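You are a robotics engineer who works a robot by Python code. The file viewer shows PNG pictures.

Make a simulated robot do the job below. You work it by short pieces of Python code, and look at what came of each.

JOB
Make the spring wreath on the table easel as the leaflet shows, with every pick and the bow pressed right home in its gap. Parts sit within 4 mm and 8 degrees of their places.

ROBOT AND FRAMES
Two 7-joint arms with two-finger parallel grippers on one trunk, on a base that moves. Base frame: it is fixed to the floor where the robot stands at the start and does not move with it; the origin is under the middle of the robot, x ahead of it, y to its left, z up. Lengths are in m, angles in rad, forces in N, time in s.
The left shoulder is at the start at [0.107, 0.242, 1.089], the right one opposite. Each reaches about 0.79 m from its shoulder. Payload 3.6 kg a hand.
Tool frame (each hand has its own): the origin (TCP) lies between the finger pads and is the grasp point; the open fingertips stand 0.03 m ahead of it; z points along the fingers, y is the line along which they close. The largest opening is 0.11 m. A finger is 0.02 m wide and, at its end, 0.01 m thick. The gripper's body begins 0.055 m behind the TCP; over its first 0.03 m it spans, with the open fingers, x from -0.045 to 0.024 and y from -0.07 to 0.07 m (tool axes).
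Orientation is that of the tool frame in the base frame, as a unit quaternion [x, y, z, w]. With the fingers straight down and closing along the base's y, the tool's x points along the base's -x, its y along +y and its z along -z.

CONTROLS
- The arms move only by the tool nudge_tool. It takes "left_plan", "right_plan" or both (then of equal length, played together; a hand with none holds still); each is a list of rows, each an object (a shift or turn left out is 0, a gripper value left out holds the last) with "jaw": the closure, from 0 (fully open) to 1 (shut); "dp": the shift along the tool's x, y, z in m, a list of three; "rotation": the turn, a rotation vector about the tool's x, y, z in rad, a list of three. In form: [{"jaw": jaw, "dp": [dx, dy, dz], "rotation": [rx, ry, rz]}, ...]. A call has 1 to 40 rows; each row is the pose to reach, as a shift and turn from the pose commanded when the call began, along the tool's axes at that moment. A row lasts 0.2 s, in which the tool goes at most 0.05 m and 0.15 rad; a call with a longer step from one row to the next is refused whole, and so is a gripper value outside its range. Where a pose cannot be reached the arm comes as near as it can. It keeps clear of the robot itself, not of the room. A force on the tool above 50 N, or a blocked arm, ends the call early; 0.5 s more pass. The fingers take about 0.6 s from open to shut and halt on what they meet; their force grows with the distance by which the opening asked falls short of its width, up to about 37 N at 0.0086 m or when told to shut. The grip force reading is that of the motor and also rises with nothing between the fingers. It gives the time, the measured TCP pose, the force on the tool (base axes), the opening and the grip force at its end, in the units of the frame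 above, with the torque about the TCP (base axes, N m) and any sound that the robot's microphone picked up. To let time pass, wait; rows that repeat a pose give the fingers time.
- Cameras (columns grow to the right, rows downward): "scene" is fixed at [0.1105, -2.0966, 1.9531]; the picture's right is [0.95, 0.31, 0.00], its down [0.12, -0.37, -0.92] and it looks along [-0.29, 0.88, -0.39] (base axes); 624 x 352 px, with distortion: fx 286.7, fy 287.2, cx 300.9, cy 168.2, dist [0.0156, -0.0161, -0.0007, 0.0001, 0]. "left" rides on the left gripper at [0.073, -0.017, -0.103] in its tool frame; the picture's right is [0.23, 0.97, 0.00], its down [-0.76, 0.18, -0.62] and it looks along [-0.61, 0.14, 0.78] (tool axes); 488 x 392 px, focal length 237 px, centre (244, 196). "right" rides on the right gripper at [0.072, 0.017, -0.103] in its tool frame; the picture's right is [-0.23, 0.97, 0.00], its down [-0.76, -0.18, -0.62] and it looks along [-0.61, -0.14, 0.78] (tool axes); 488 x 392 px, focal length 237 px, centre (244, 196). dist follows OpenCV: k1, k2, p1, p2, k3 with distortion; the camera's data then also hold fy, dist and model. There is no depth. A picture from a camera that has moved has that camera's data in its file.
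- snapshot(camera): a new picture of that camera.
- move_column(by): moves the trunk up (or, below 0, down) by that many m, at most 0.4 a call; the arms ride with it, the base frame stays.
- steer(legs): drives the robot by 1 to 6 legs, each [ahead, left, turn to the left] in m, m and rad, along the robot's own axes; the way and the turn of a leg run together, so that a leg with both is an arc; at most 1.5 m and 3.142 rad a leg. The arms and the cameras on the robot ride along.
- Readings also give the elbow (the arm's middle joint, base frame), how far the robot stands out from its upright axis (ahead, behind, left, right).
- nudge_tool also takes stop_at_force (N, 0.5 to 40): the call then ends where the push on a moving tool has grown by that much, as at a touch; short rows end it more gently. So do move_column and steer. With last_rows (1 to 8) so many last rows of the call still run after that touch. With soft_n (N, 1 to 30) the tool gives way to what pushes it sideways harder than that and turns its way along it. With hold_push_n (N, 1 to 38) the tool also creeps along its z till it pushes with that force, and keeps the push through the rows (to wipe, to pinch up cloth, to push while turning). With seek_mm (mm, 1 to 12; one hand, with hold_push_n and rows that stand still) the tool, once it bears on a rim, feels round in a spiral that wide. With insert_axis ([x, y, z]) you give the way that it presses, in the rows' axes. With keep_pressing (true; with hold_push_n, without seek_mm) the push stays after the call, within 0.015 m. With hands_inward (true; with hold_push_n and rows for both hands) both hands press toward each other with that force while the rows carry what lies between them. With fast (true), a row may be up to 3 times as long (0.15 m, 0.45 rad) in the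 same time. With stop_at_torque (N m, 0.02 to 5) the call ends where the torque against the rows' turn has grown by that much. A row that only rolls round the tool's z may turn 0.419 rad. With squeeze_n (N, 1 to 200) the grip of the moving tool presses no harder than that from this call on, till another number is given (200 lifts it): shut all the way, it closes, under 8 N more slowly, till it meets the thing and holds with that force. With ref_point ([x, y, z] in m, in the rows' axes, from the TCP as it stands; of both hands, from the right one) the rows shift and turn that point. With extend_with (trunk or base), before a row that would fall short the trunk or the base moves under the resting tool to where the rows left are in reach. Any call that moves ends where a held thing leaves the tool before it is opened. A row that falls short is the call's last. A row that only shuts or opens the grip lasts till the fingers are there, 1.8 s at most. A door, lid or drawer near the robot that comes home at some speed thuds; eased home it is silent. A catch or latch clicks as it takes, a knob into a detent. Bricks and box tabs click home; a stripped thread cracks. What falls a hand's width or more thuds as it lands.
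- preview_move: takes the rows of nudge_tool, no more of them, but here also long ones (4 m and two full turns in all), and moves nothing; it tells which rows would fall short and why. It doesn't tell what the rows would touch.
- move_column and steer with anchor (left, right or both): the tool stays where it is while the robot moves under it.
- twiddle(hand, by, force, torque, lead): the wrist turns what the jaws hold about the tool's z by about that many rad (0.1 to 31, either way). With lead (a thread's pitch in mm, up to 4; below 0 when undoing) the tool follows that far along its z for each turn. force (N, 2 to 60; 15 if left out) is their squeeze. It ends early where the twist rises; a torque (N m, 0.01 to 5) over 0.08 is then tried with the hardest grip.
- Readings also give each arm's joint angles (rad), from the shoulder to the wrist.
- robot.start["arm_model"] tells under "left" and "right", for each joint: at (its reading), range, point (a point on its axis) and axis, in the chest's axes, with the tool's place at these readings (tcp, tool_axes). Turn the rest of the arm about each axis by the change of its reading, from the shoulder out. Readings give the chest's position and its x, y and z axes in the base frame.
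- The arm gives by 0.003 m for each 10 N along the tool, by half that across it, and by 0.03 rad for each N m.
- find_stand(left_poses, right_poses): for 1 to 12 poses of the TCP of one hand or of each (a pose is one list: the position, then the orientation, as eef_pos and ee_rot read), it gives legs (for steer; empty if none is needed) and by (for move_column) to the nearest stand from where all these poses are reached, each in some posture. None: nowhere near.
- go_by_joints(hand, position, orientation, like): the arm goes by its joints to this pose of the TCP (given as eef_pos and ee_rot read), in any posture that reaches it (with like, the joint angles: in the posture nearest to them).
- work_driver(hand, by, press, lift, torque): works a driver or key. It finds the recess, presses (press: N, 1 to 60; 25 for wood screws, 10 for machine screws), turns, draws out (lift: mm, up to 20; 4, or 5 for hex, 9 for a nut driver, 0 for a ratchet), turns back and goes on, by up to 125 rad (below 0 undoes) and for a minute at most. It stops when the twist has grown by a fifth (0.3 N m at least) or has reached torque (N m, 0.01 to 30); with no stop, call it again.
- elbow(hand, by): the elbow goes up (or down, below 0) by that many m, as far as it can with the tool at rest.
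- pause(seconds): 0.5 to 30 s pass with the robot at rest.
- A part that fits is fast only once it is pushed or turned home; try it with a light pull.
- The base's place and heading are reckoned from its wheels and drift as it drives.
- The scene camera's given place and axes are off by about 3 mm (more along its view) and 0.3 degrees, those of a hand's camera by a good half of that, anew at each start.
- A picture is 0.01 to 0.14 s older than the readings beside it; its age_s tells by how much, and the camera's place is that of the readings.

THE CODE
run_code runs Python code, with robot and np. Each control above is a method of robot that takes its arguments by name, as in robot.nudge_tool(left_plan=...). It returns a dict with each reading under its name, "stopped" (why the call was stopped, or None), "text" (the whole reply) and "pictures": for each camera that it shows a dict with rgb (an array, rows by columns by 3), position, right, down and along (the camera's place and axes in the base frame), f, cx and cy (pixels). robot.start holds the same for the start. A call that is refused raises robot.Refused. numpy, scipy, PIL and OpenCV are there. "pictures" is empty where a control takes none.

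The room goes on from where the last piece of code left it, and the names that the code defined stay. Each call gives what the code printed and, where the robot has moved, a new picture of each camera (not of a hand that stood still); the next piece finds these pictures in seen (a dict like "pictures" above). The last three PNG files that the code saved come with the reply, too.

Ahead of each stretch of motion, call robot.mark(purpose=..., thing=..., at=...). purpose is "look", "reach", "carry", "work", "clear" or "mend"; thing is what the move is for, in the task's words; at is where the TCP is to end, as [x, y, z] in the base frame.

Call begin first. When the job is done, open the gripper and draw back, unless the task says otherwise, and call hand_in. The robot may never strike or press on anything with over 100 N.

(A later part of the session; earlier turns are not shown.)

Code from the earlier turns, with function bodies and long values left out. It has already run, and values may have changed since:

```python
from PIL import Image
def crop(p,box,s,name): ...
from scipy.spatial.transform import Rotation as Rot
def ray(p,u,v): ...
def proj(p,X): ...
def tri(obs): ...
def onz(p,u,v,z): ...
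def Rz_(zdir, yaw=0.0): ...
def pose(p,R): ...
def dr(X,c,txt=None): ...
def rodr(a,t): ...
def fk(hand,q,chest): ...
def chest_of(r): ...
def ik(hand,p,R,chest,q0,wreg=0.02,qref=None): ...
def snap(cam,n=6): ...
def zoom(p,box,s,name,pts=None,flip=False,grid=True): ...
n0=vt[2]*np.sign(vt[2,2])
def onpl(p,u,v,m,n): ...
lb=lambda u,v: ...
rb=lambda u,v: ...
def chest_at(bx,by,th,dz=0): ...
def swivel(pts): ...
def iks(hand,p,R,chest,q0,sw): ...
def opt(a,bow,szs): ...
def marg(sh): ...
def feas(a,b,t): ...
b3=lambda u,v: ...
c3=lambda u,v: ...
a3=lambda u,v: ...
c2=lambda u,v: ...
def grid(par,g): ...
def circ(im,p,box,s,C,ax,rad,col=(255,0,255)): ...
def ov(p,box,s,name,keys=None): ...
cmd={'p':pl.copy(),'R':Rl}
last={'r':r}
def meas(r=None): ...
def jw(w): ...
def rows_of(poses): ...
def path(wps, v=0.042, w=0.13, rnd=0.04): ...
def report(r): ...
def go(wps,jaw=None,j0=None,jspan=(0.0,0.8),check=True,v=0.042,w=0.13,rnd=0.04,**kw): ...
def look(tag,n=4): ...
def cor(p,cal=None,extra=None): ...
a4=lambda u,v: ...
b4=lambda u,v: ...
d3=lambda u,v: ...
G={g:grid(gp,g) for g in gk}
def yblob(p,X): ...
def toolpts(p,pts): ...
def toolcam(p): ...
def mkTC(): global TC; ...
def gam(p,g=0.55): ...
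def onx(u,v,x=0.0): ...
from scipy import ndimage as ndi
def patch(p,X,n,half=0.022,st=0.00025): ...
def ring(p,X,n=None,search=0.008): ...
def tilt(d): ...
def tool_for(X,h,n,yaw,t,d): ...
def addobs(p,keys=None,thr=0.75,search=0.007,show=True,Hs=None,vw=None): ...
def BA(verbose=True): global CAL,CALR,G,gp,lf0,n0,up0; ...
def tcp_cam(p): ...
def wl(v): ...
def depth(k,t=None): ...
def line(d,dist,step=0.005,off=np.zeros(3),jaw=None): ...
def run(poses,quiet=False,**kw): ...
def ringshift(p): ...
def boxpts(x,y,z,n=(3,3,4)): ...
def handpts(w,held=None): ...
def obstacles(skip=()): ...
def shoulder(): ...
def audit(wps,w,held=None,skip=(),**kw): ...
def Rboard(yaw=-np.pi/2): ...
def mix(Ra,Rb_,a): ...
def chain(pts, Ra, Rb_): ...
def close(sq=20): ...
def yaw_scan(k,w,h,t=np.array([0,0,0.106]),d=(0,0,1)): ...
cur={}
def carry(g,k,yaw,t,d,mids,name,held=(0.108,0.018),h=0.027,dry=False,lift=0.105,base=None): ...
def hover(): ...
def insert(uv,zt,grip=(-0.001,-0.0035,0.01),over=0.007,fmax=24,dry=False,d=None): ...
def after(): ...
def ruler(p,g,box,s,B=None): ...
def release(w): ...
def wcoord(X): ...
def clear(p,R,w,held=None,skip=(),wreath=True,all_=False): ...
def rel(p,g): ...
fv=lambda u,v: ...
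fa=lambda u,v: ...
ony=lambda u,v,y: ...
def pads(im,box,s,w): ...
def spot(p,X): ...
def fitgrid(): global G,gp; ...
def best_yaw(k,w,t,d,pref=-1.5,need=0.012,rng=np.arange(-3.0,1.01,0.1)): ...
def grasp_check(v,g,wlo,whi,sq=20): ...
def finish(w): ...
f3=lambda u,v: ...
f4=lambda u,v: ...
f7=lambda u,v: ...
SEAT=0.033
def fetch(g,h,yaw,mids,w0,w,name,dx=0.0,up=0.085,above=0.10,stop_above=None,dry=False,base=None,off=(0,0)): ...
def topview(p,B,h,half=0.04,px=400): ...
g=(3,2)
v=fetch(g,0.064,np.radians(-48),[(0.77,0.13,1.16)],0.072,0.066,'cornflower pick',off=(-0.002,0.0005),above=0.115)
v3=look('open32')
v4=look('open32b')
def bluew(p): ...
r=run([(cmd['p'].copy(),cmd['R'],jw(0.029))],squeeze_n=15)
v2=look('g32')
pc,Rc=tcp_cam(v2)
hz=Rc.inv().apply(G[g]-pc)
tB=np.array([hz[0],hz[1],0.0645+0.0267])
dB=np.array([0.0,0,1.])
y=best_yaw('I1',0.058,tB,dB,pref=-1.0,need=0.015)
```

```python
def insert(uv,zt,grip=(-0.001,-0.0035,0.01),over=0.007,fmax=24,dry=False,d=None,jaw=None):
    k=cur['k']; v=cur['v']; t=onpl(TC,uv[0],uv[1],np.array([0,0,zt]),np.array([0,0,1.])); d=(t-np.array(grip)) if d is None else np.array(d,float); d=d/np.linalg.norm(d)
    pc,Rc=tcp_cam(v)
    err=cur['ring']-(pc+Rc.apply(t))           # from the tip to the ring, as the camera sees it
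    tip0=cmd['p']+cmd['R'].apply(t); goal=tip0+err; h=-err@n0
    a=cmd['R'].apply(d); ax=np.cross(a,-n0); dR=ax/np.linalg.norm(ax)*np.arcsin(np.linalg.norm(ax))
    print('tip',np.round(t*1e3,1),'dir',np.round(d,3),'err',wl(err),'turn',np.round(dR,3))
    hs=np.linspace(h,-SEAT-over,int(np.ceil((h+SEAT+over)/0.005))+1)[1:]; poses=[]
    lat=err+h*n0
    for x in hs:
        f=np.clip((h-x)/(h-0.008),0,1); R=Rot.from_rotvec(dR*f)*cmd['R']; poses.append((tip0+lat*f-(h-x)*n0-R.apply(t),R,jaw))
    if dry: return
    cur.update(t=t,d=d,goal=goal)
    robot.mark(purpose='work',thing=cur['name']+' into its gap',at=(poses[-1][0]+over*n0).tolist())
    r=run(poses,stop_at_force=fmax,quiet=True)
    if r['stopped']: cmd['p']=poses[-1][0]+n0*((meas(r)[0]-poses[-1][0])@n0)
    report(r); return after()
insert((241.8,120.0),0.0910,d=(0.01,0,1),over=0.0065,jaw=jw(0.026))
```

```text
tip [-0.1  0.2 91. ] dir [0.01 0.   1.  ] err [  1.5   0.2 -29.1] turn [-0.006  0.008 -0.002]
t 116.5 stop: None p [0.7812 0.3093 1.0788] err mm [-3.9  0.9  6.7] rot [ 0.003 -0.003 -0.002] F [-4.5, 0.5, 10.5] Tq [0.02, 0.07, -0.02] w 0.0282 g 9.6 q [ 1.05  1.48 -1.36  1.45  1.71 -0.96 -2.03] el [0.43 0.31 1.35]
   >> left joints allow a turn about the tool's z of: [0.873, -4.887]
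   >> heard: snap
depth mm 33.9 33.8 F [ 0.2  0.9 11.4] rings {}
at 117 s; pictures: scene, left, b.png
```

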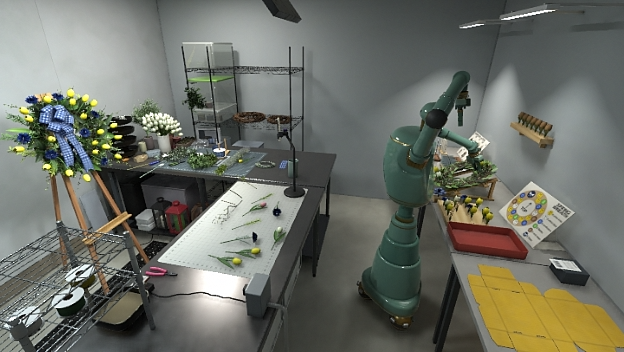

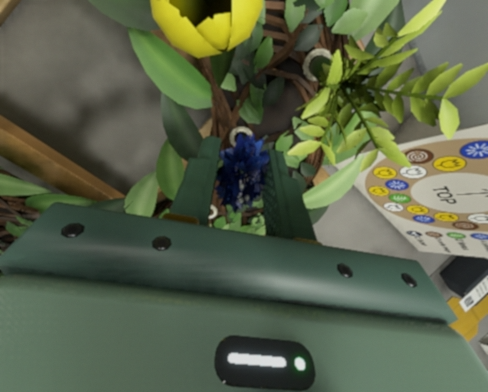

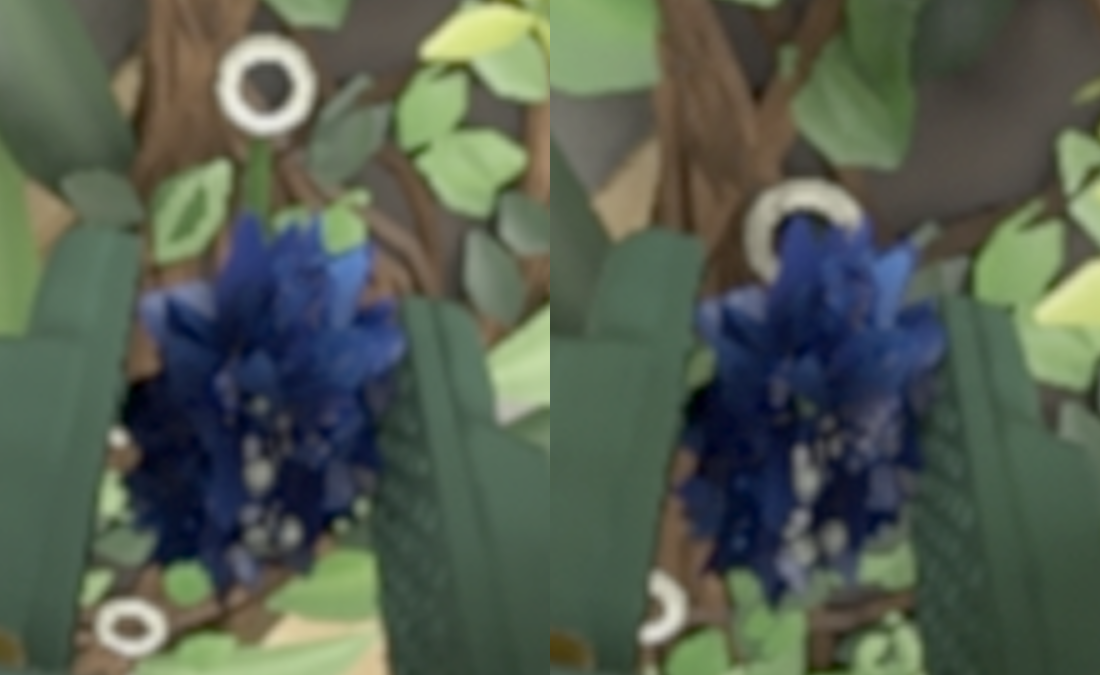

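```python
release(0.058)
g=(3,0)
v=fetch(g,0.080,-np.pi/2,[(0.75,0.10,1.13)],0.058,0.052,'yellow tulip pick',up=0.10)
grasp_check(v,g,0.03,0.039)
tT=np.array([0.001,0.0055,0.1068]); dT=np.array([0.025,0.078,1.])
y=best_yaw('O2',0.052,tT,dT,need=0.015)
carry(g,'O2',y,tT,dT,[(0.76,0.02,1.12),0.06],'yellow tulip pick',lift=0.15)
```

```text
t 117.4 stop: None p [0.783  0.3087 1.0781] err mm [-0.1  0.4  1.6] rot [ 0.005 -0.003 -0.001] F [-0.9, -0.1, 0.0] Tq [0.0, 0.01, -0.03] w 0.0581 g 0.1 q [ 1.05  1.48 -1.36  1.46  1.7  -0.96 -2.02] el [0.43 0.3  1.35]
   >> left joints allow a turn about the tool's z of: [0.873, -4.887]
resync [-0.5  0.6  1.3]
19 rows; wrist-shoulder 0.382 0.541 clear [(0.015, 'O1'), (0.015, 'O1'), (0.02, 'O1')]
t 121.6 stop: None p [ 0.7844 -0.1724  0.9382] err mm [-0.4 -1.   0.2] rot [0.003 0.    0.   ] F [0.4, 0.3, -0.1] Tq [0.01, 0.04, -0.01] w 0.0529 g 0.1 q [ 1.09  0.34 -1.51  1.13  1.61 -1.51 -0.05] el [0.61 0.04 1.22]
   >> left joints allow a turn about the tool's z of: [2.793, -2.967]
cam-cmd [-0.6 -1.1  0.8]
t 123.1 stop: None p [ 0.7848 -0.1726  0.938 ] err mm [ 0.  -1.2  0. ] rot [0.002 0.009 0.   ] F [-0.1, 0.4, -0.2] Tq [0.01, 0.07, -0.02] w 0.034 g 18.1 q [ 1.09  0.33 -1.51  1.12  1.62 -1.52 -0.06] el [0.61 0.04 1.23]
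   >> left joints allow a turn about the tool's z of: [2.793, -2.967]
grasp height 0.08099714021294296
yaw -1.5 clear 0.027
18 rows; wrist-shoulder 0.377 0.533 clear [(0.021, 'wreath')]
t 127.1 stop: None p [0.7448 0.2419 1.1447] err mm [-0.3  0.6  0.8] rot [ 0.007 -0.    -0.   ] F [-0.9, 0.2, 0.2] Tq [-0.04, -0.02, 0.0] w 0.0335 g 16.8 q [ 1.18  1.6  -1.32  1.81  1.75 -1.29 -0.74] el [0.4  0.31 1.37]
   >> left joints allow a turn about the tool's z of: [2.269, -3.665]
ring seen minus model [ 0.5 -0.8  0. ] 0.96 others {'O3': [-0.0, -1.3], 'I3': [0.0, -0.3], 'O4': [-0.0, -0.8], 'O2': [0.5, -0.8], 'I2': [0.0, -1.0]}
tip rel ring [-0.9  2.7 28.3] tip px [247.9721 113.5335]
at 127 s; pictures: scene, left, b.png, c.png, a.png
```

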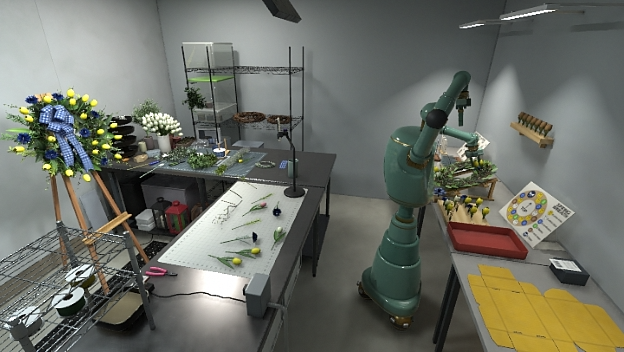

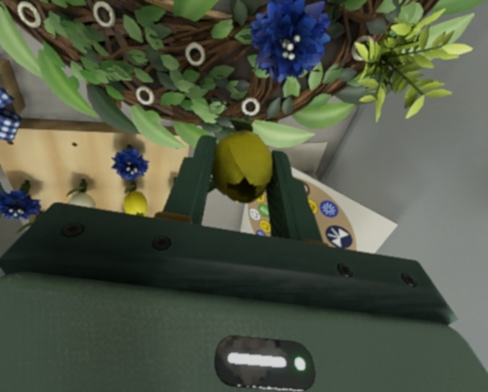

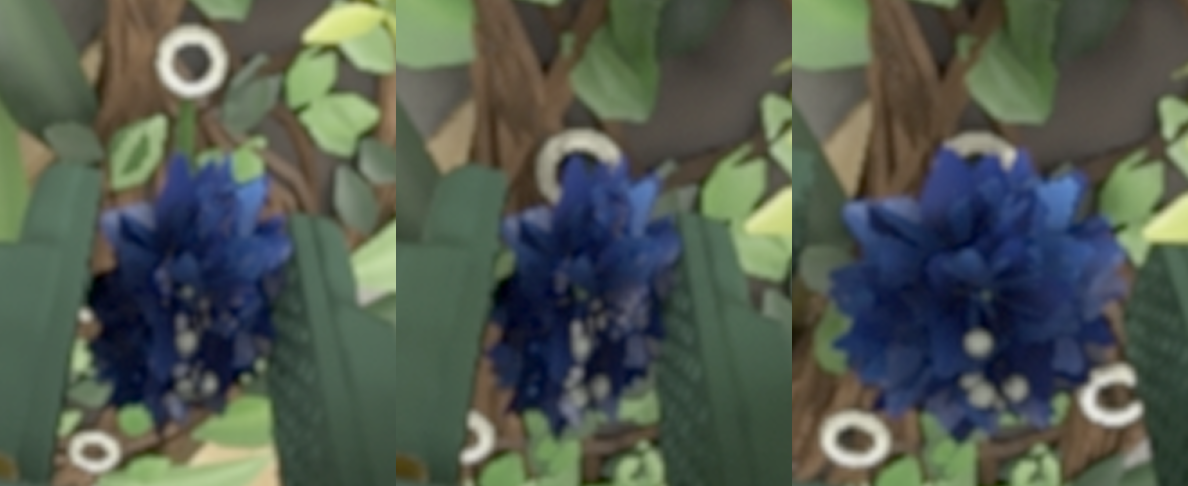

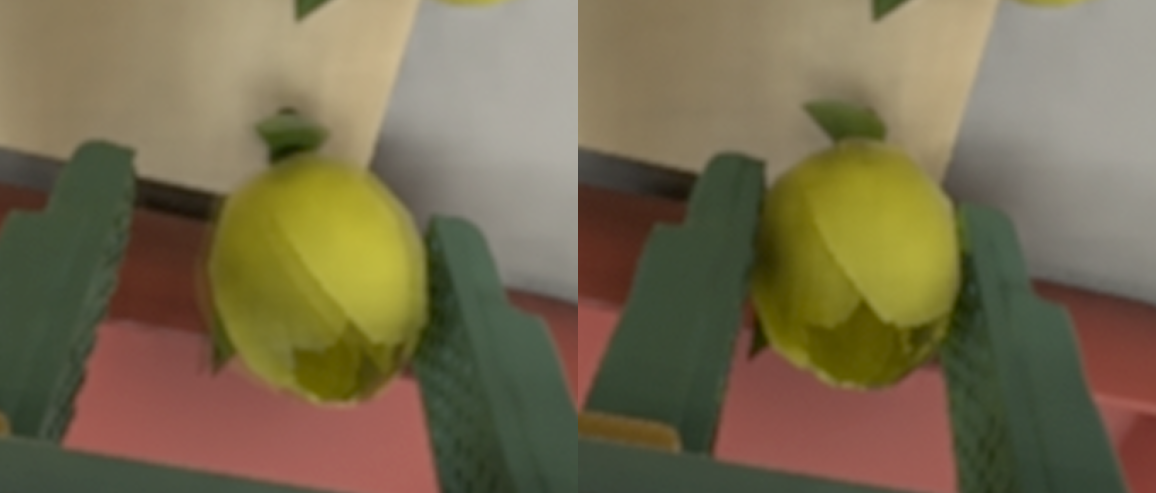

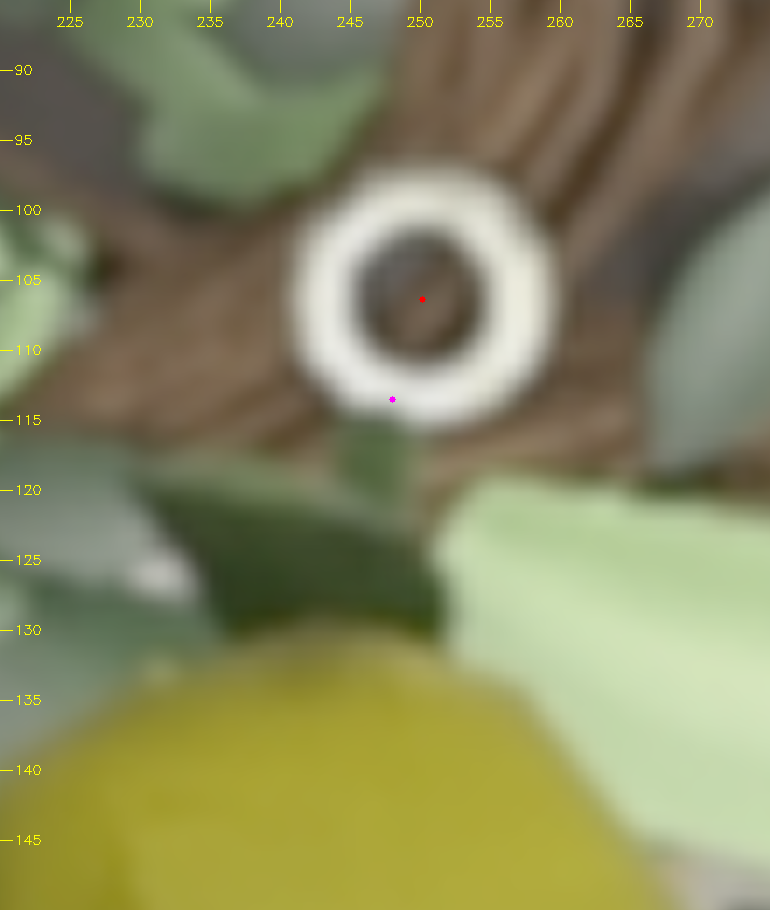

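```python
def headx(p,white=False):
    # top and bottom edge of the head along the finger gap, as rows of the picture
    im=ndi.gaussian_filter(p['rgb'].astype(float),(0.7,0.7,0)); return im
insert((246.7,117.0),0.1073,grip=(0.0032,-0.001,0.01),over=0.0075)
if finish(0.052):
    g=(1,3)
    v=fetch(g,0.080,-np.pi/2,[(0.67,0.12,1.11)],0.052,0.054,'white tulip pick',dx=0.001,above=0.11)
    grasp_check(v,g,0.03,0.039)
    y=best_yaw('I2',0.052,tT,dT,need=0.015)
    carry(g,'I2',y,tT,dT,[(0.64,0.13,1.14),0.07],'white tulip pick',lift=0.15)
```

```text
tip [ -2.5   5.2 107.3] dir [-0.058  0.063  0.996] err [  1.4   0.8 -27.9] turn [ 0.077 -0.009  0.034]
t 130.5 stop: None p [0.7679 0.2351 1.0906] err mm [-5.3 -0.7  9.3] rot [0.006 0.004 0.001] F [-8.7, 2.1, 16.4] Tq [0.1, 0.26, 0.1] w 0.0334 g 18.3 q [ 1.1   1.46 -1.36  1.71  1.54 -1.21 -0.64] el [0.44 0.3  1.35]
   >> left joints allow a turn about the tool's z of: [2.269, -3.491]
   >> heard: snap
depth mm 31.0 31.1 F [-1.   2.9 18.4] rings {'O3': [1.0, -1.8], 'I2': [1.0, -1.3]}
t 131.6 stop: None p [0.77   0.2352 1.0915] err mm [-0.  -0.3  3.1] rot [-0.002  0.001 -0.   ] F [-0.1, 0.1, -1.1] Tq [0.0, 0.01, -0.01] w 0.0524 g 0.1 q [ 1.1   1.47 -1.36  1.72  1.55 -1.2  -0.64] el [0.44 0.3  1.35]
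   >> left joints allow a turn about the tool's z of: [2.269, -3.491]
resync [0.2 0.8 2.3]
14 rows; wrist-shoulder 0.313 0.429 clear [(0.013, (2, 3)), (0.005, (0, 3)), (0.003, (0, 3))]
t 134.8 stop: None p [0.6176 0.0184 0.9383] err mm [-2.3 -1.5  0.3] rot [0.003 0.    0.   ] F [-0.2, 0.2, -0.3] Tq [0.01, 0.03, -0.03] w 0.0542 g 0.1 q [ 0.9   1.09 -1.6   2.    1.34 -1.35  0.1 ] el [0.51 0.25 1.26]
   >> left joints allow a turn about the tool's z of: [3.142, -2.967]
cam-cmd [-1.8 -1.5  0.6]
t 136.7 stop: None p [0.6176 0.0188 0.9379] err mm [-2.3 -1.1 -0.1] rot [ 0.001  0.007 -0.003] F [-2.3, -0.3, 1.0] Tq [-0.1, 0.16, -0.02] w 0.0347 g 16.8 q [ 0.9   1.09 -1.6   2.    1.35 -1.35  0.09] el [0.51 0.25 1.26]
   >> left joints allow a turn about the tool's z of: [3.142, -2.967]
grasp height 0.07909750174579633
yaw -0.4 clear 0.015
17 rows; wrist-shoulder 0.295 0.394 clear [(0.014, (0, 3)), (0.023, (2, 3)), (0.021, 'wreath')]
t 140.5 stop: None p [0.6848 0.2711 1.1177] err mm [-1.7 -0.1 -1.4] rot [ 0.003 -0.002 -0.002] F [0.8, 0.1, 0.0] Tq [0.0, 0.0, 0.02] w 0.0331 g 18.0 q [ 1.27  1.82 -1.58  1.92  1.7  -0.96  0.14] el [0.34 0.32 1.39]
   >> left joints allow a turn about the tool's z of: [3.142, -2.793]
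ring seen minus model [ 0.7 -0.8 -0. ] 0.92 others {'O3': [1.0, -0.5], 'I2': [0.7, -0.8]}
tip rel ring [-0.9  1.3 25.8] tip px [247.9721 113.5335]
at 140 s; pictures: scene, left, b.png, c.png, a.png
```

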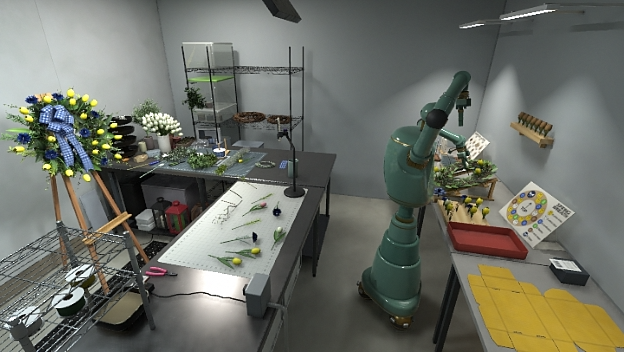

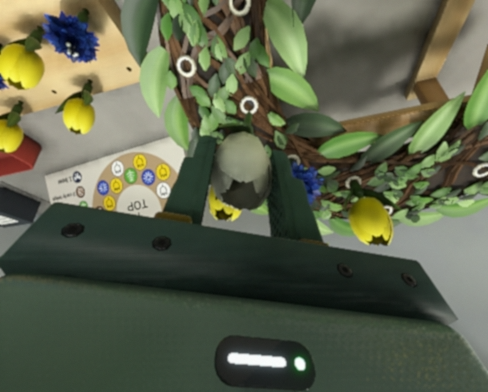

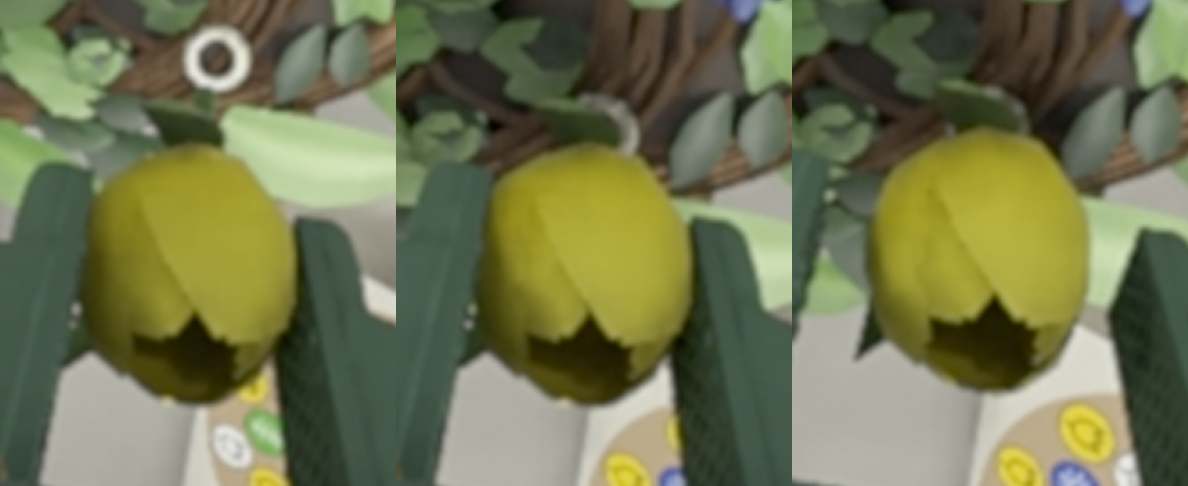

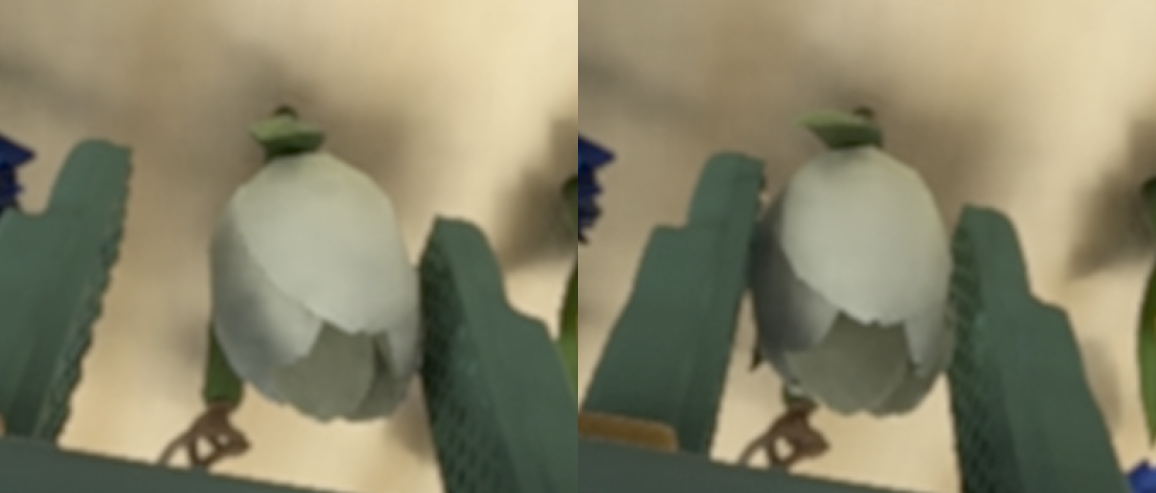

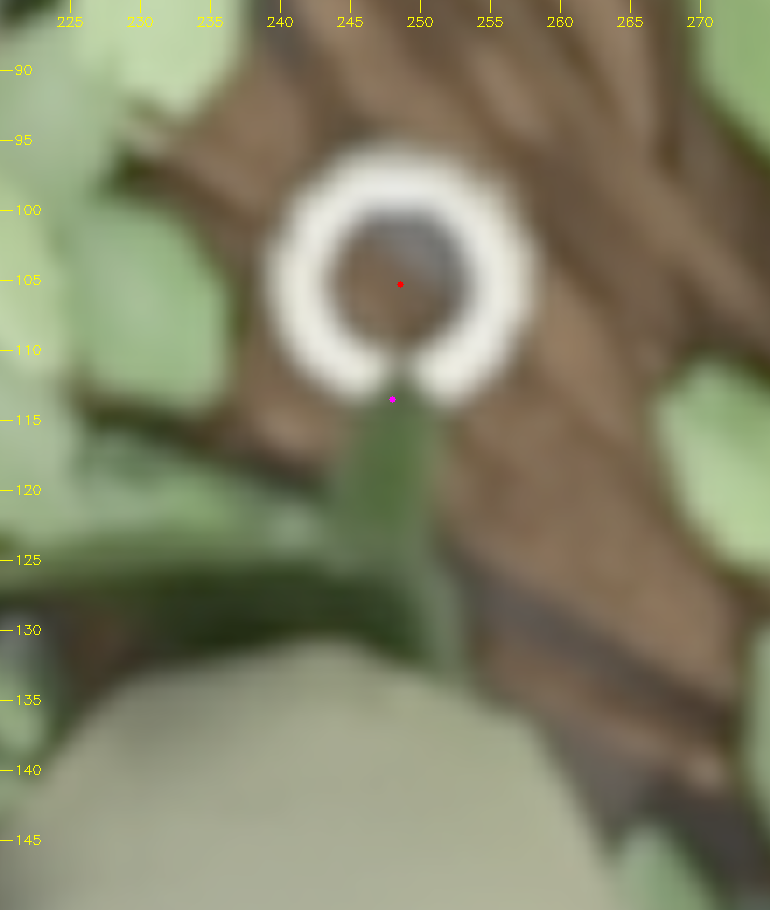

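```python
insert((248.5,114.0),0.1062,grip=(0.0005,-0.002,0.01),over=0.007)
if finish(0.052):
    g=(3,1)
    v=fetch(g,0.080,-np.pi/2,[(0.72,0.10,1.11)],0.052,0.054,'yellow tulip pick',dx=0.001,above=0.11)
    grasp_check(v,g,0.03,0.039)
    y=best_yaw('I3',0.052,tT,dT,need=0.015)
    carry(g,'I3',y,tT,dT,[(0.68,0.10,1.13),0.06],'yellow tulip pick',lift=0.15)
```

```text
tip [  0.9   6.  106.2] dir [0.004 0.083 0.997] err [  0.6  -1.8 -26.4] turn [0.003 0.021 0.002]
t 143.7 stop: None p [0.7125 0.2708 1.0656] err mm [-3.7 -0.8  6. ] rot [ 0.002 -0.006 -0.004] F [-8.6, 0.4, 16.6] Tq [0.02, 0.11, -0.03] w 0.0331 g 17.9 q [ 1.2   1.66 -1.64  1.76  1.64 -0.83  0.12] el [0.39 0.31 1.37]
   >> left joints allow a turn about the tool's z of: [2.967, -2.793]
   >> heard: snap
depth mm 31.5 31.8 F [-1.   1.2 18.6] rings {'O3': [2.2, -1.8]}
t 144.7 stop: None p [0.7121 0.2692 1.0657] err mm [-0.9 -2.1 -1.1] rot [ 0.    -0.004 -0.004] F [-0.3, -1.0, 0.0] Tq [0.0, 0.02, -0.02] w 0.0522 g 0.1 q [ 1.2   1.66 -1.63  1.77  1.64 -0.84  0.12] el [0.39 0.31 1.37]
   >> left joints allow a turn about the tool's z of: [3.142, -2.793]
resync [-0.5 -1.7 -1.3]
17 rows; wrist-shoulder 0.364 0.518 clear [(0.013, 'I1'), (0.023, 'I1'), (0.021, 'O2'), (0.014, 'O2'), (0.015, (2, 1)), (0.008, (2, 1)), (0.008, (2, 1))]
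t 148.5 stop: None p [ 0.78   -0.1035  0.9375] err mm [-0.3  0.1 -0.5] rot [ 0.001  0.001 -0.001] F [0.6, 0.4, 0.1] Tq [-0.01, -0.02, -0.01] w 0.0543 g 0.1 q [ 1.1   0.52 -1.56  1.27  1.62 -1.44 -0.12] el [0.6  0.1  1.24]
   >> left joints allow a turn about the tool's z of: [2.793, -3.142]
cam-cmd [-0.2 -0.1 -0.6]
t 149.8 stop: None p [ 0.7787 -0.103   0.9375] err mm [-1.6  0.6 -0.5] rot [ 0.003  0.003 -0.001] F [-1.0, 0.4, 0.5] Tq [0.03, 0.19, 0.01] w 0.0348 g 17.7 q [ 1.1   0.52 -1.57  1.27  1.63 -1.44 -0.11] el [0.61 0.1  1.24]
   >> left joints allow a turn about the tool's z of: [2.793, -3.142]
grasp height 0.0793137172558363
yaw -1.0 clear 0.017
18 rows; wrist-shoulder 0.313 0.513 clear [(0.018, (2, 1)), (0.024, (2, 1)), (0.021, 'wreath')]
t 153.8 stop: None p [0.6162 0.2756 1.087 ] err mm [ 0.3 -0.1 -0.9] rot [ 0.002 -0.004  0.002] F [0.2, -0.7, -0.2] Tq [0.01, 0.02, -0.01] w 0.033 g 17.6 q [ 1.39  1.98 -1.81  2.06  1.58 -0.92 -0.47] el [0.29 0.31 1.39]
   >> left joints allow a turn about the tool's z of: [2.443, -3.491]
ring seen minus model [ 1.   0.2 -0. ] 0.91 others {'I3': [1.0, 0.2], 'O4': [1.0, -0.3]}
tip rel ring [-0.9  0.9 25.5] tip px [247.9721 113.5335]
at 154 s; pictures: scene, left, b.png, c.png, a.png
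```

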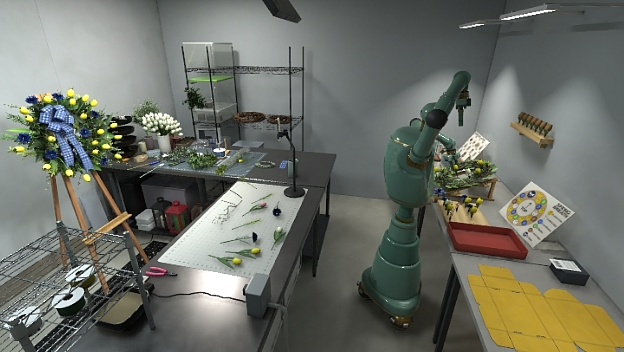

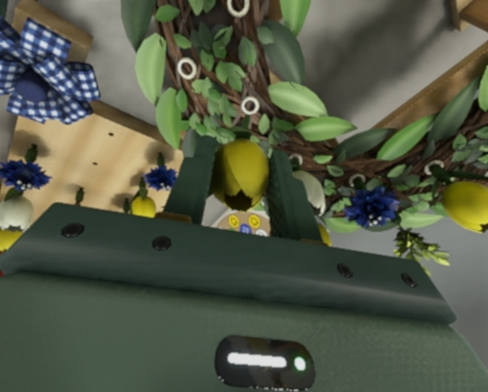

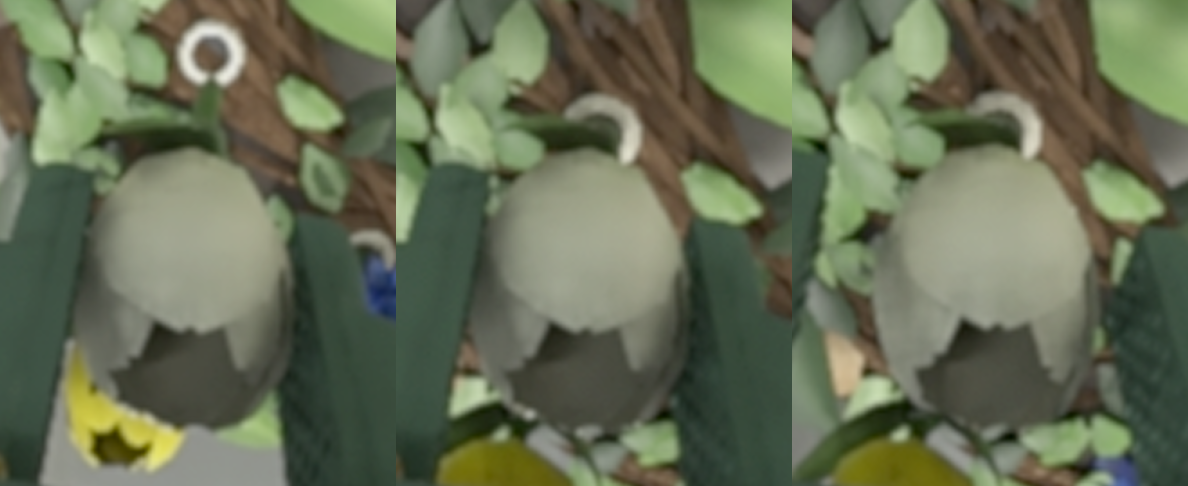

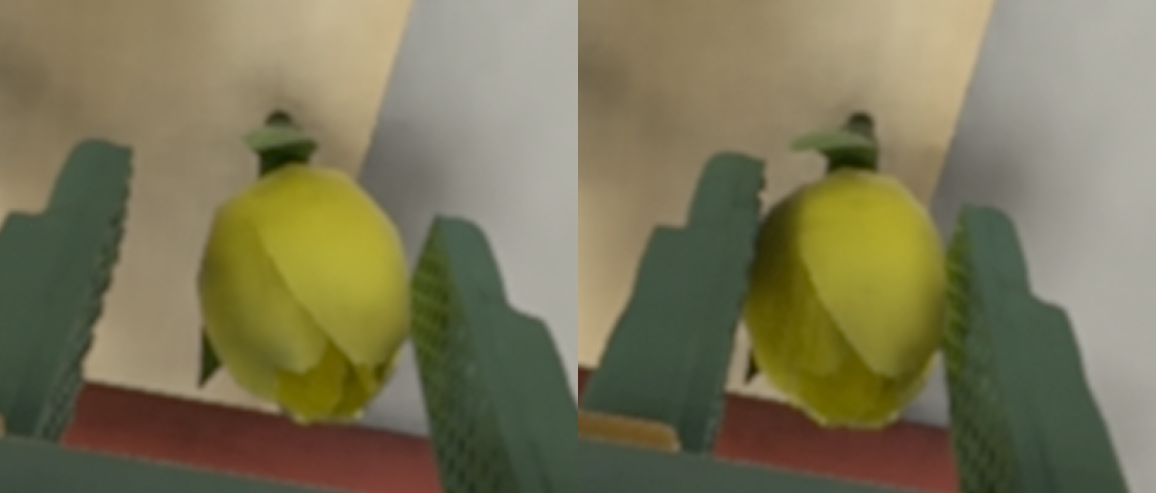

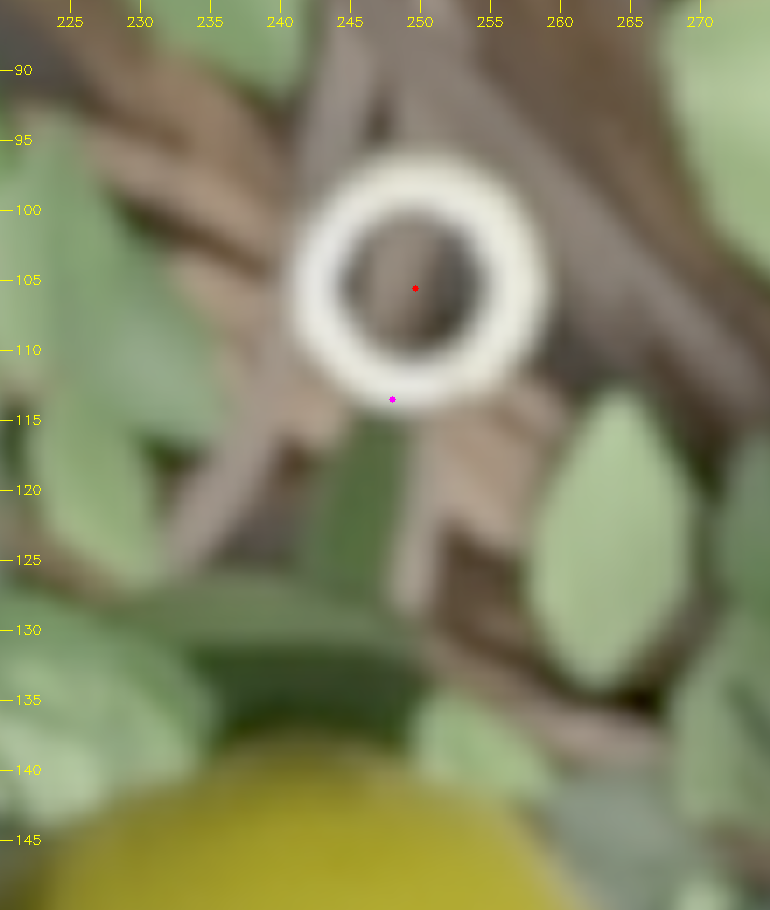

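```python
insert((246.9,116.5),0.1062,grip=(-0.0017,-0.002,0.01),over=0.0065)
if finish(0.052):
    g=(2,1)
    v=fetch(g,0.080,-np.pi/2,[(0.64,0.10,1.09)],0.052,0.054,'yellow tulip pick',dx=0.001,above=0.11)
    grasp_check(v,g,0.03,0.039)
    y=best_yaw('I4',0.052,tT,dT,need=0.012)
    carry(g,'I4',y,tT,dT,[(0.63,0.12,1.13),0.085],'yellow tulip pick',lift=0.15)
```

```text
tip [ -1.6   5.1 106.2] dir [0.001 0.074 0.997] err [ -0.1   1.5 -26.1] turn [0.02  0.01  0.009]
t 157.0 stop: None p [0.6393 0.2759 1.0338] err mm [-3.9 -1.4  5.5] rot [ 0.    -0.003 -0.002] F [-8.9, 1.0, 17.5] Tq [-0.07, 0.14, -0.04] w 0.033 g 17.9 q [ 1.35  1.8  -1.92  1.91  1.44 -0.75 -0.4 ] el [0.34 0.32 1.38]
   >> left joints allow a turn about the tool's z of: [2.618, -3.316]
   >> heard: snap
depth mm 31.7 31.3 F [-0.9  1.8 19.6] rings {'O4': [0.2, -0.3]}
t 157.9 stop: None p [0.6392 0.2759 1.0362] err mm [-0.7 -1.1  0.4] rot [-0.003 -0.001 -0.004] F [0.4, -0.8, 0.2] Tq [0.02, 0.0, 0.0] w 0.0525 g 0.1 q [ 1.35  1.81 -1.92  1.92  1.45 -0.76 -0.4 ] el [0.34 0.32 1.38]
   >> left joints allow a turn about the tool's z of: [2.618, -3.316]
resync [0.  0.4 0. ]
17 rows; wrist-shoulder 0.299 0.457 clear [(0.016, 'I2'), (0.019, 'I2')]
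t 161.8 stop: None p [ 0.7046 -0.1093  0.9381] err mm [-0.9  0.3  0.1] rot [ 0.001 -0.001  0.003] F [0.7, -0.6, 0.4] Tq [-0.03, -0.01, -0.01] w 0.0533 g 0.1 q [ 1.15  0.63 -1.75  1.62  1.54 -1.38  0.16] el [0.6  0.13 1.25]
   >> left joints allow a turn about the tool's z of: [3.142, -2.793]
cam-cmd [ 0.7 -0.2  0.4]
t 163.0 stop: None p [ 0.7045 -0.109   0.9378] err mm [-1.   0.6 -0.2] rot [0.004 0.002 0.   ] F [-0.5, 0.9, 1.1] Tq [0.01, 0.06, 0.04] w 0.0347 g 18.5 q [ 1.15  0.63 -1.75  1.61  1.55 -1.38  0.16] el [0.6  0.13 1.25]
   >> left joints allow a turn about the tool's z of: [3.142, -2.793]
grasp height 0.07921124435002547
yaw -1.0 clear 0.014
19 rows; wrist-shoulder 0.285 0.45 clear [(0.023, (2, 2)), (0.021, 'O5')]
t 167.3 stop: None p [0.5569 0.3246 1.0634] err mm [-0.1  1.1 -0.5] rot [ 0.001  0.002 -0.   ] F [0.7, 0.1, -0.5] Tq [0.05, -0.01, -0.02] w 0.0334 g 18.1 q [ 1.69  2.2  -2.05  1.98  1.66 -1.   -0.78] el [0.22 0.3  1.34]
   >> left joints allow a turn about the tool's z of: [2.094, -3.84]
ring seen minus model [-0.  -1.2  0. ] 0.94 others {'O0': [-0.8, -1.2], 'I4': [-0.0, -1.2]}
tip rel ring [-1.3  2.2 26.8] tip px [247.9721 113.5335]
at 167 s; pictures: scene, left, b.png, c.png, a.png
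```

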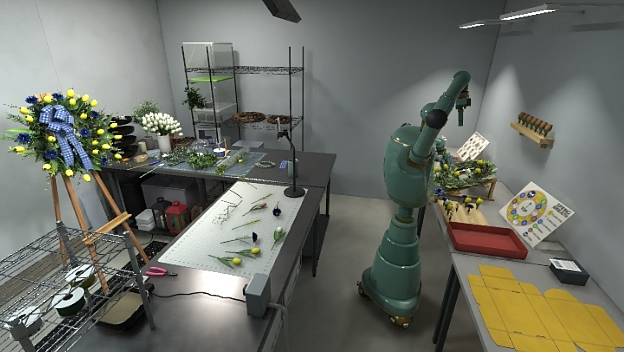

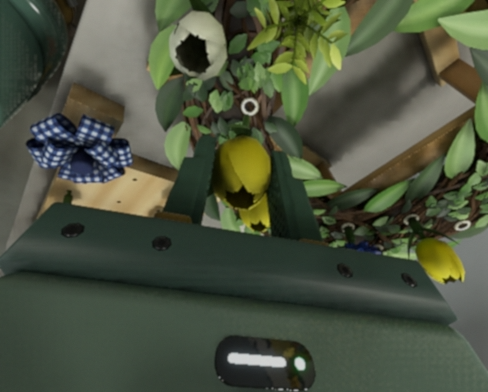

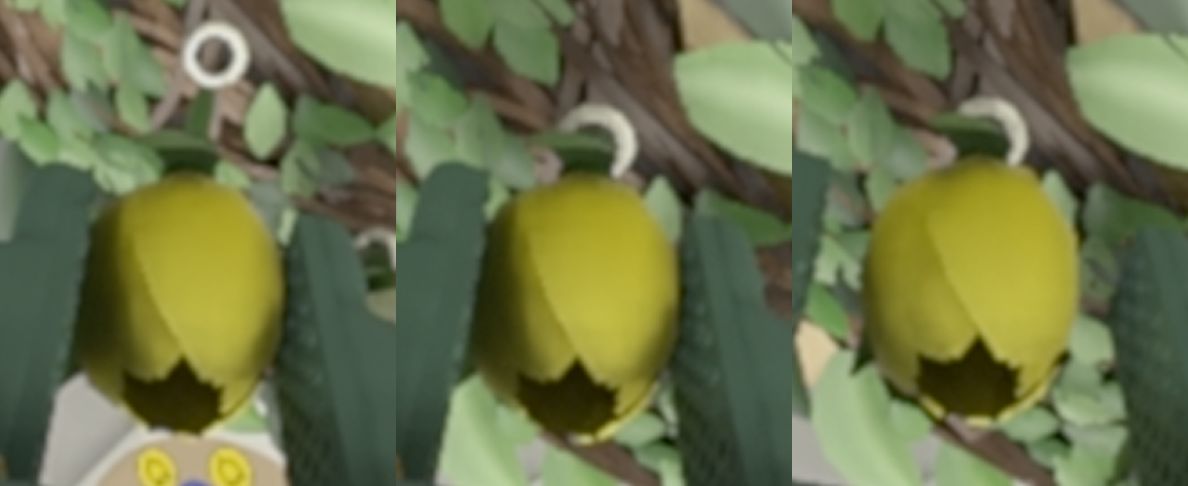

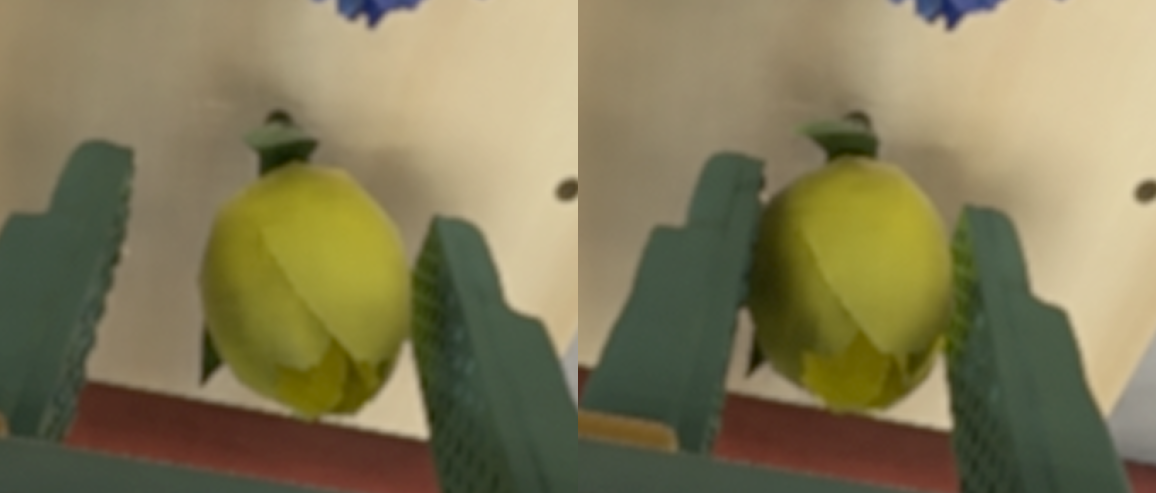

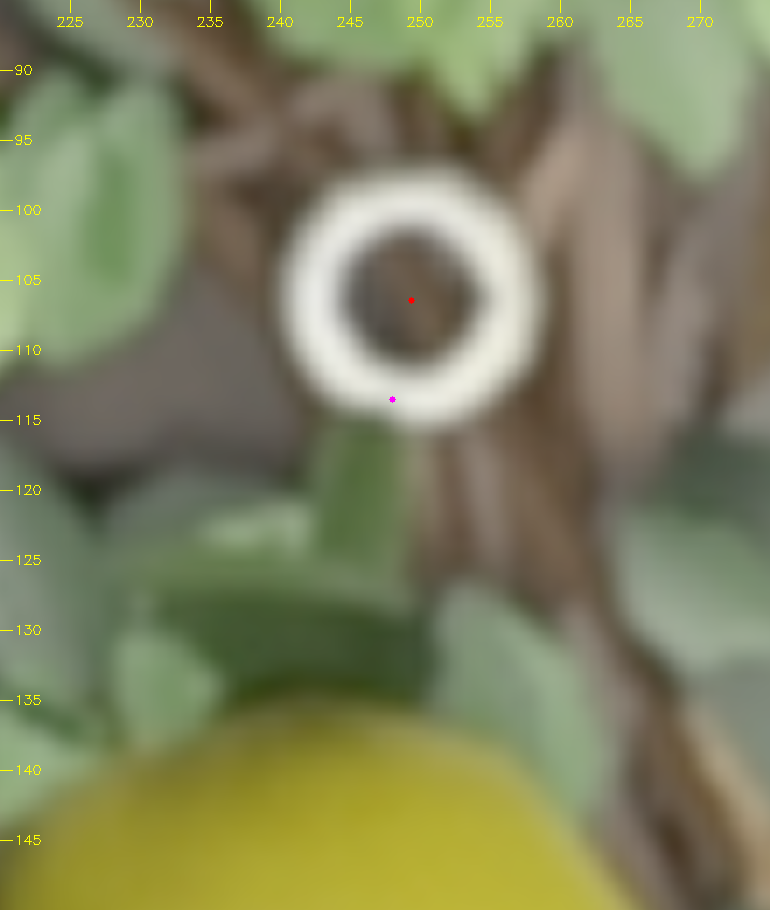

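```python
def corn(g,yaw,mids,w0,**kw):
    v=fetch(g,0.064,yaw,mids,w0,0.066,'cornflower pick',off=(-0.002,0.0005),above=0.125,**kw)
    r=last['r']; assert not r['stopped'] and np.linalg.norm(r['left_ft_force'])<2.5
    r=run([(cmd['p'].copy(),cmd['R'],jw(0.028))],squeeze_n=15)
    v2=look('g%s'%(g,),3); pc,Rc=tcp_cam(v2); hz=Rc.inv().apply(G[g]-pc); print('hole in tool',hz)
    Image.fromarray(np.hstack([zoom(gam(x,0.7),(160,90,330,235),3.4,None) for x in (v,v2)])).save('c.png')
    assert r['left_grip_force']>3
    return np.array([0.0005,0.0,hz[2]+0.0267])
insert((246.2,116.7),0.1064,grip=(-0.0005,-0.002,0.01),over=0.006)
if finish(0.052):
    g=(2,2)
    for y in (-45,-55,-65,-120,-135): print(y,clear(G[g]+[0.001,-0.001,0.064],Rboard(np.radians(y)),0.066,skip=(g,),all_=True))
    tB=corn(g,np.radians(-50),[(0.60,0.14,1.11)],0.052,up=0.09)
    y=best_yaw('O4',0.058,tB,dB,pref=-0.9,need=0.015)
    carry(g,'O4',y,tB,dB,[(0.63,0.08,1.10),0.06],'cornflower pick',held=(0.093,0.027),lift=0.15)
```

```text
tip [ -2.    4.6 106.4] dir [-0.016  0.068  0.998] err [  0.7   0.9 -27.4] turn [0.036 0.014 0.016]
t 170.6 stop: None p [0.5824 0.3233 1.0079] err mm [-3.5  0.5  3.7] rot [ 0.001  0.007 -0.004] F [-10.0, -0.8, 16.1] Tq [-0.1, 0.31, -0.03] w 0.0334 g 17.5 q [ 1.8   2.03 -2.3   1.84  1.48 -0.84 -0.69] el [0.27 0.31 1.33]
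   >> left joints allow a turn about the tool's z of: [2.269, -3.665]
   >> heard: snap
depth mm 33.1 34.0 F [-2.6  0.1 18.8] rings {}
t 171.6 stop: None p [0.5824 0.3234 1.0106] err mm [-0.3  0.9 -0.8] rot [ 0.001 -0.    -0.005] F [-0.1, 0.3, 0.0] Tq [-0.03, -0.02, -0.01] w 0.0523 g 0.1 q [ 1.78  2.04 -2.29  1.86  1.47 -0.84 -0.68] el [0.27 0.31 1.33]
   >> left joints allow a turn about the tool's z of: [2.269, -3.665]
resync [-0.1  0.7 -0.7]
-45 [(0.014, (1, 2)), (0.017, (2, 3)), (0.023, (3, 3))]
-55 [(0.011, (1, 2)), (0.023, (3, 3)), (0.024, (2, 3))]
-65 [(0.005, (1, 2)), (0.022, (3, 3)), (0.027, (2, 3))]
-120 [(0.008, (1, 2)), (0.025, (2, 3)), (0.046, (3, 3))]
-135 [(0.011, (1, 2)), (0.015, (2, 3)), (0.046, (3, 3))]
17 rows; wrist-shoulder 0.277 0.451 clear [(0.018, 'O5'), (0.019, 'O5'), (0.024, (1, 2)), (0.018, (1, 2)), (0.018, (1, 2)), (0.012, (1, 2))]
t 175.4 stop: None p [ 0.6993 -0.0425  0.9214] err mm [-1.5  0.4 -0.6] rot [-0.002 -0.004 -0.   ] F [0.8, -0.1, -0.3] Tq [0.0, -0.01, -0.01] w 0.0665 g 0.0 q [ 1.21  0.78 -1.89  1.66  1.51 -1.2   0.73] el [0.58 0.17 1.27]
   >> left joints allow a turn about the tool's z of: [3.665, -2.269]
cam-cmd [ 0.1  1.5 -0.8]
t 177.1 stop: None p [ 0.6998 -0.0422  0.9217] err mm [-1.   0.7 -0.3] rot [-0.003 -0.001 -0.   ] F [-0.9, 0.1, 1.1] Tq [0.01, 0.04, 0.04] w 0.0424 g 6.3 q [ 1.21  0.78 -1.89  1.66  1.52 -1.2   0.72] el [0.58 0.17 1.27]
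   >> left joints allow a turn about the tool's z of: [3.665, -2.269]
hole in tool [ 0.0012 -0.0011  0.065 ]
yaw -2.1 clear 0.016
18 rows; wrist-shoulder 0.255 0.44 clear [(0.021, (1, 2)), (0.021, (1, 2)), (0.02, 'I3'), (0.018, 'I3')]
t 181.2 stop: None p [0.5607 0.2533 1.0463] err mm [-1.8 -0.7 -0.5] rot [ 0.    -0.     0.003] F [0.2, -1.1, -0.7] Tq [0.03, -0.01, 0.0] w 0.03 g 6.8 q [ 1.58  2.13 -2.15  2.22  1.16 -0.85 -1.38] el [0.24 0.3  1.36]
   >> left joints allow a turn about the tool's z of: [4.538, -4.538]
ring seen minus model [-0.5 -0.5  0. ] 0.93 others {'O3': [0.2, -0.8], 'O4': [-0.5, -0.5]}
tip rel ring [-0.3  1.7 27.1] tip px [241.7607 118.9186]
at 181 s; pictures: scene, left, b.png, c.png, a.png
```

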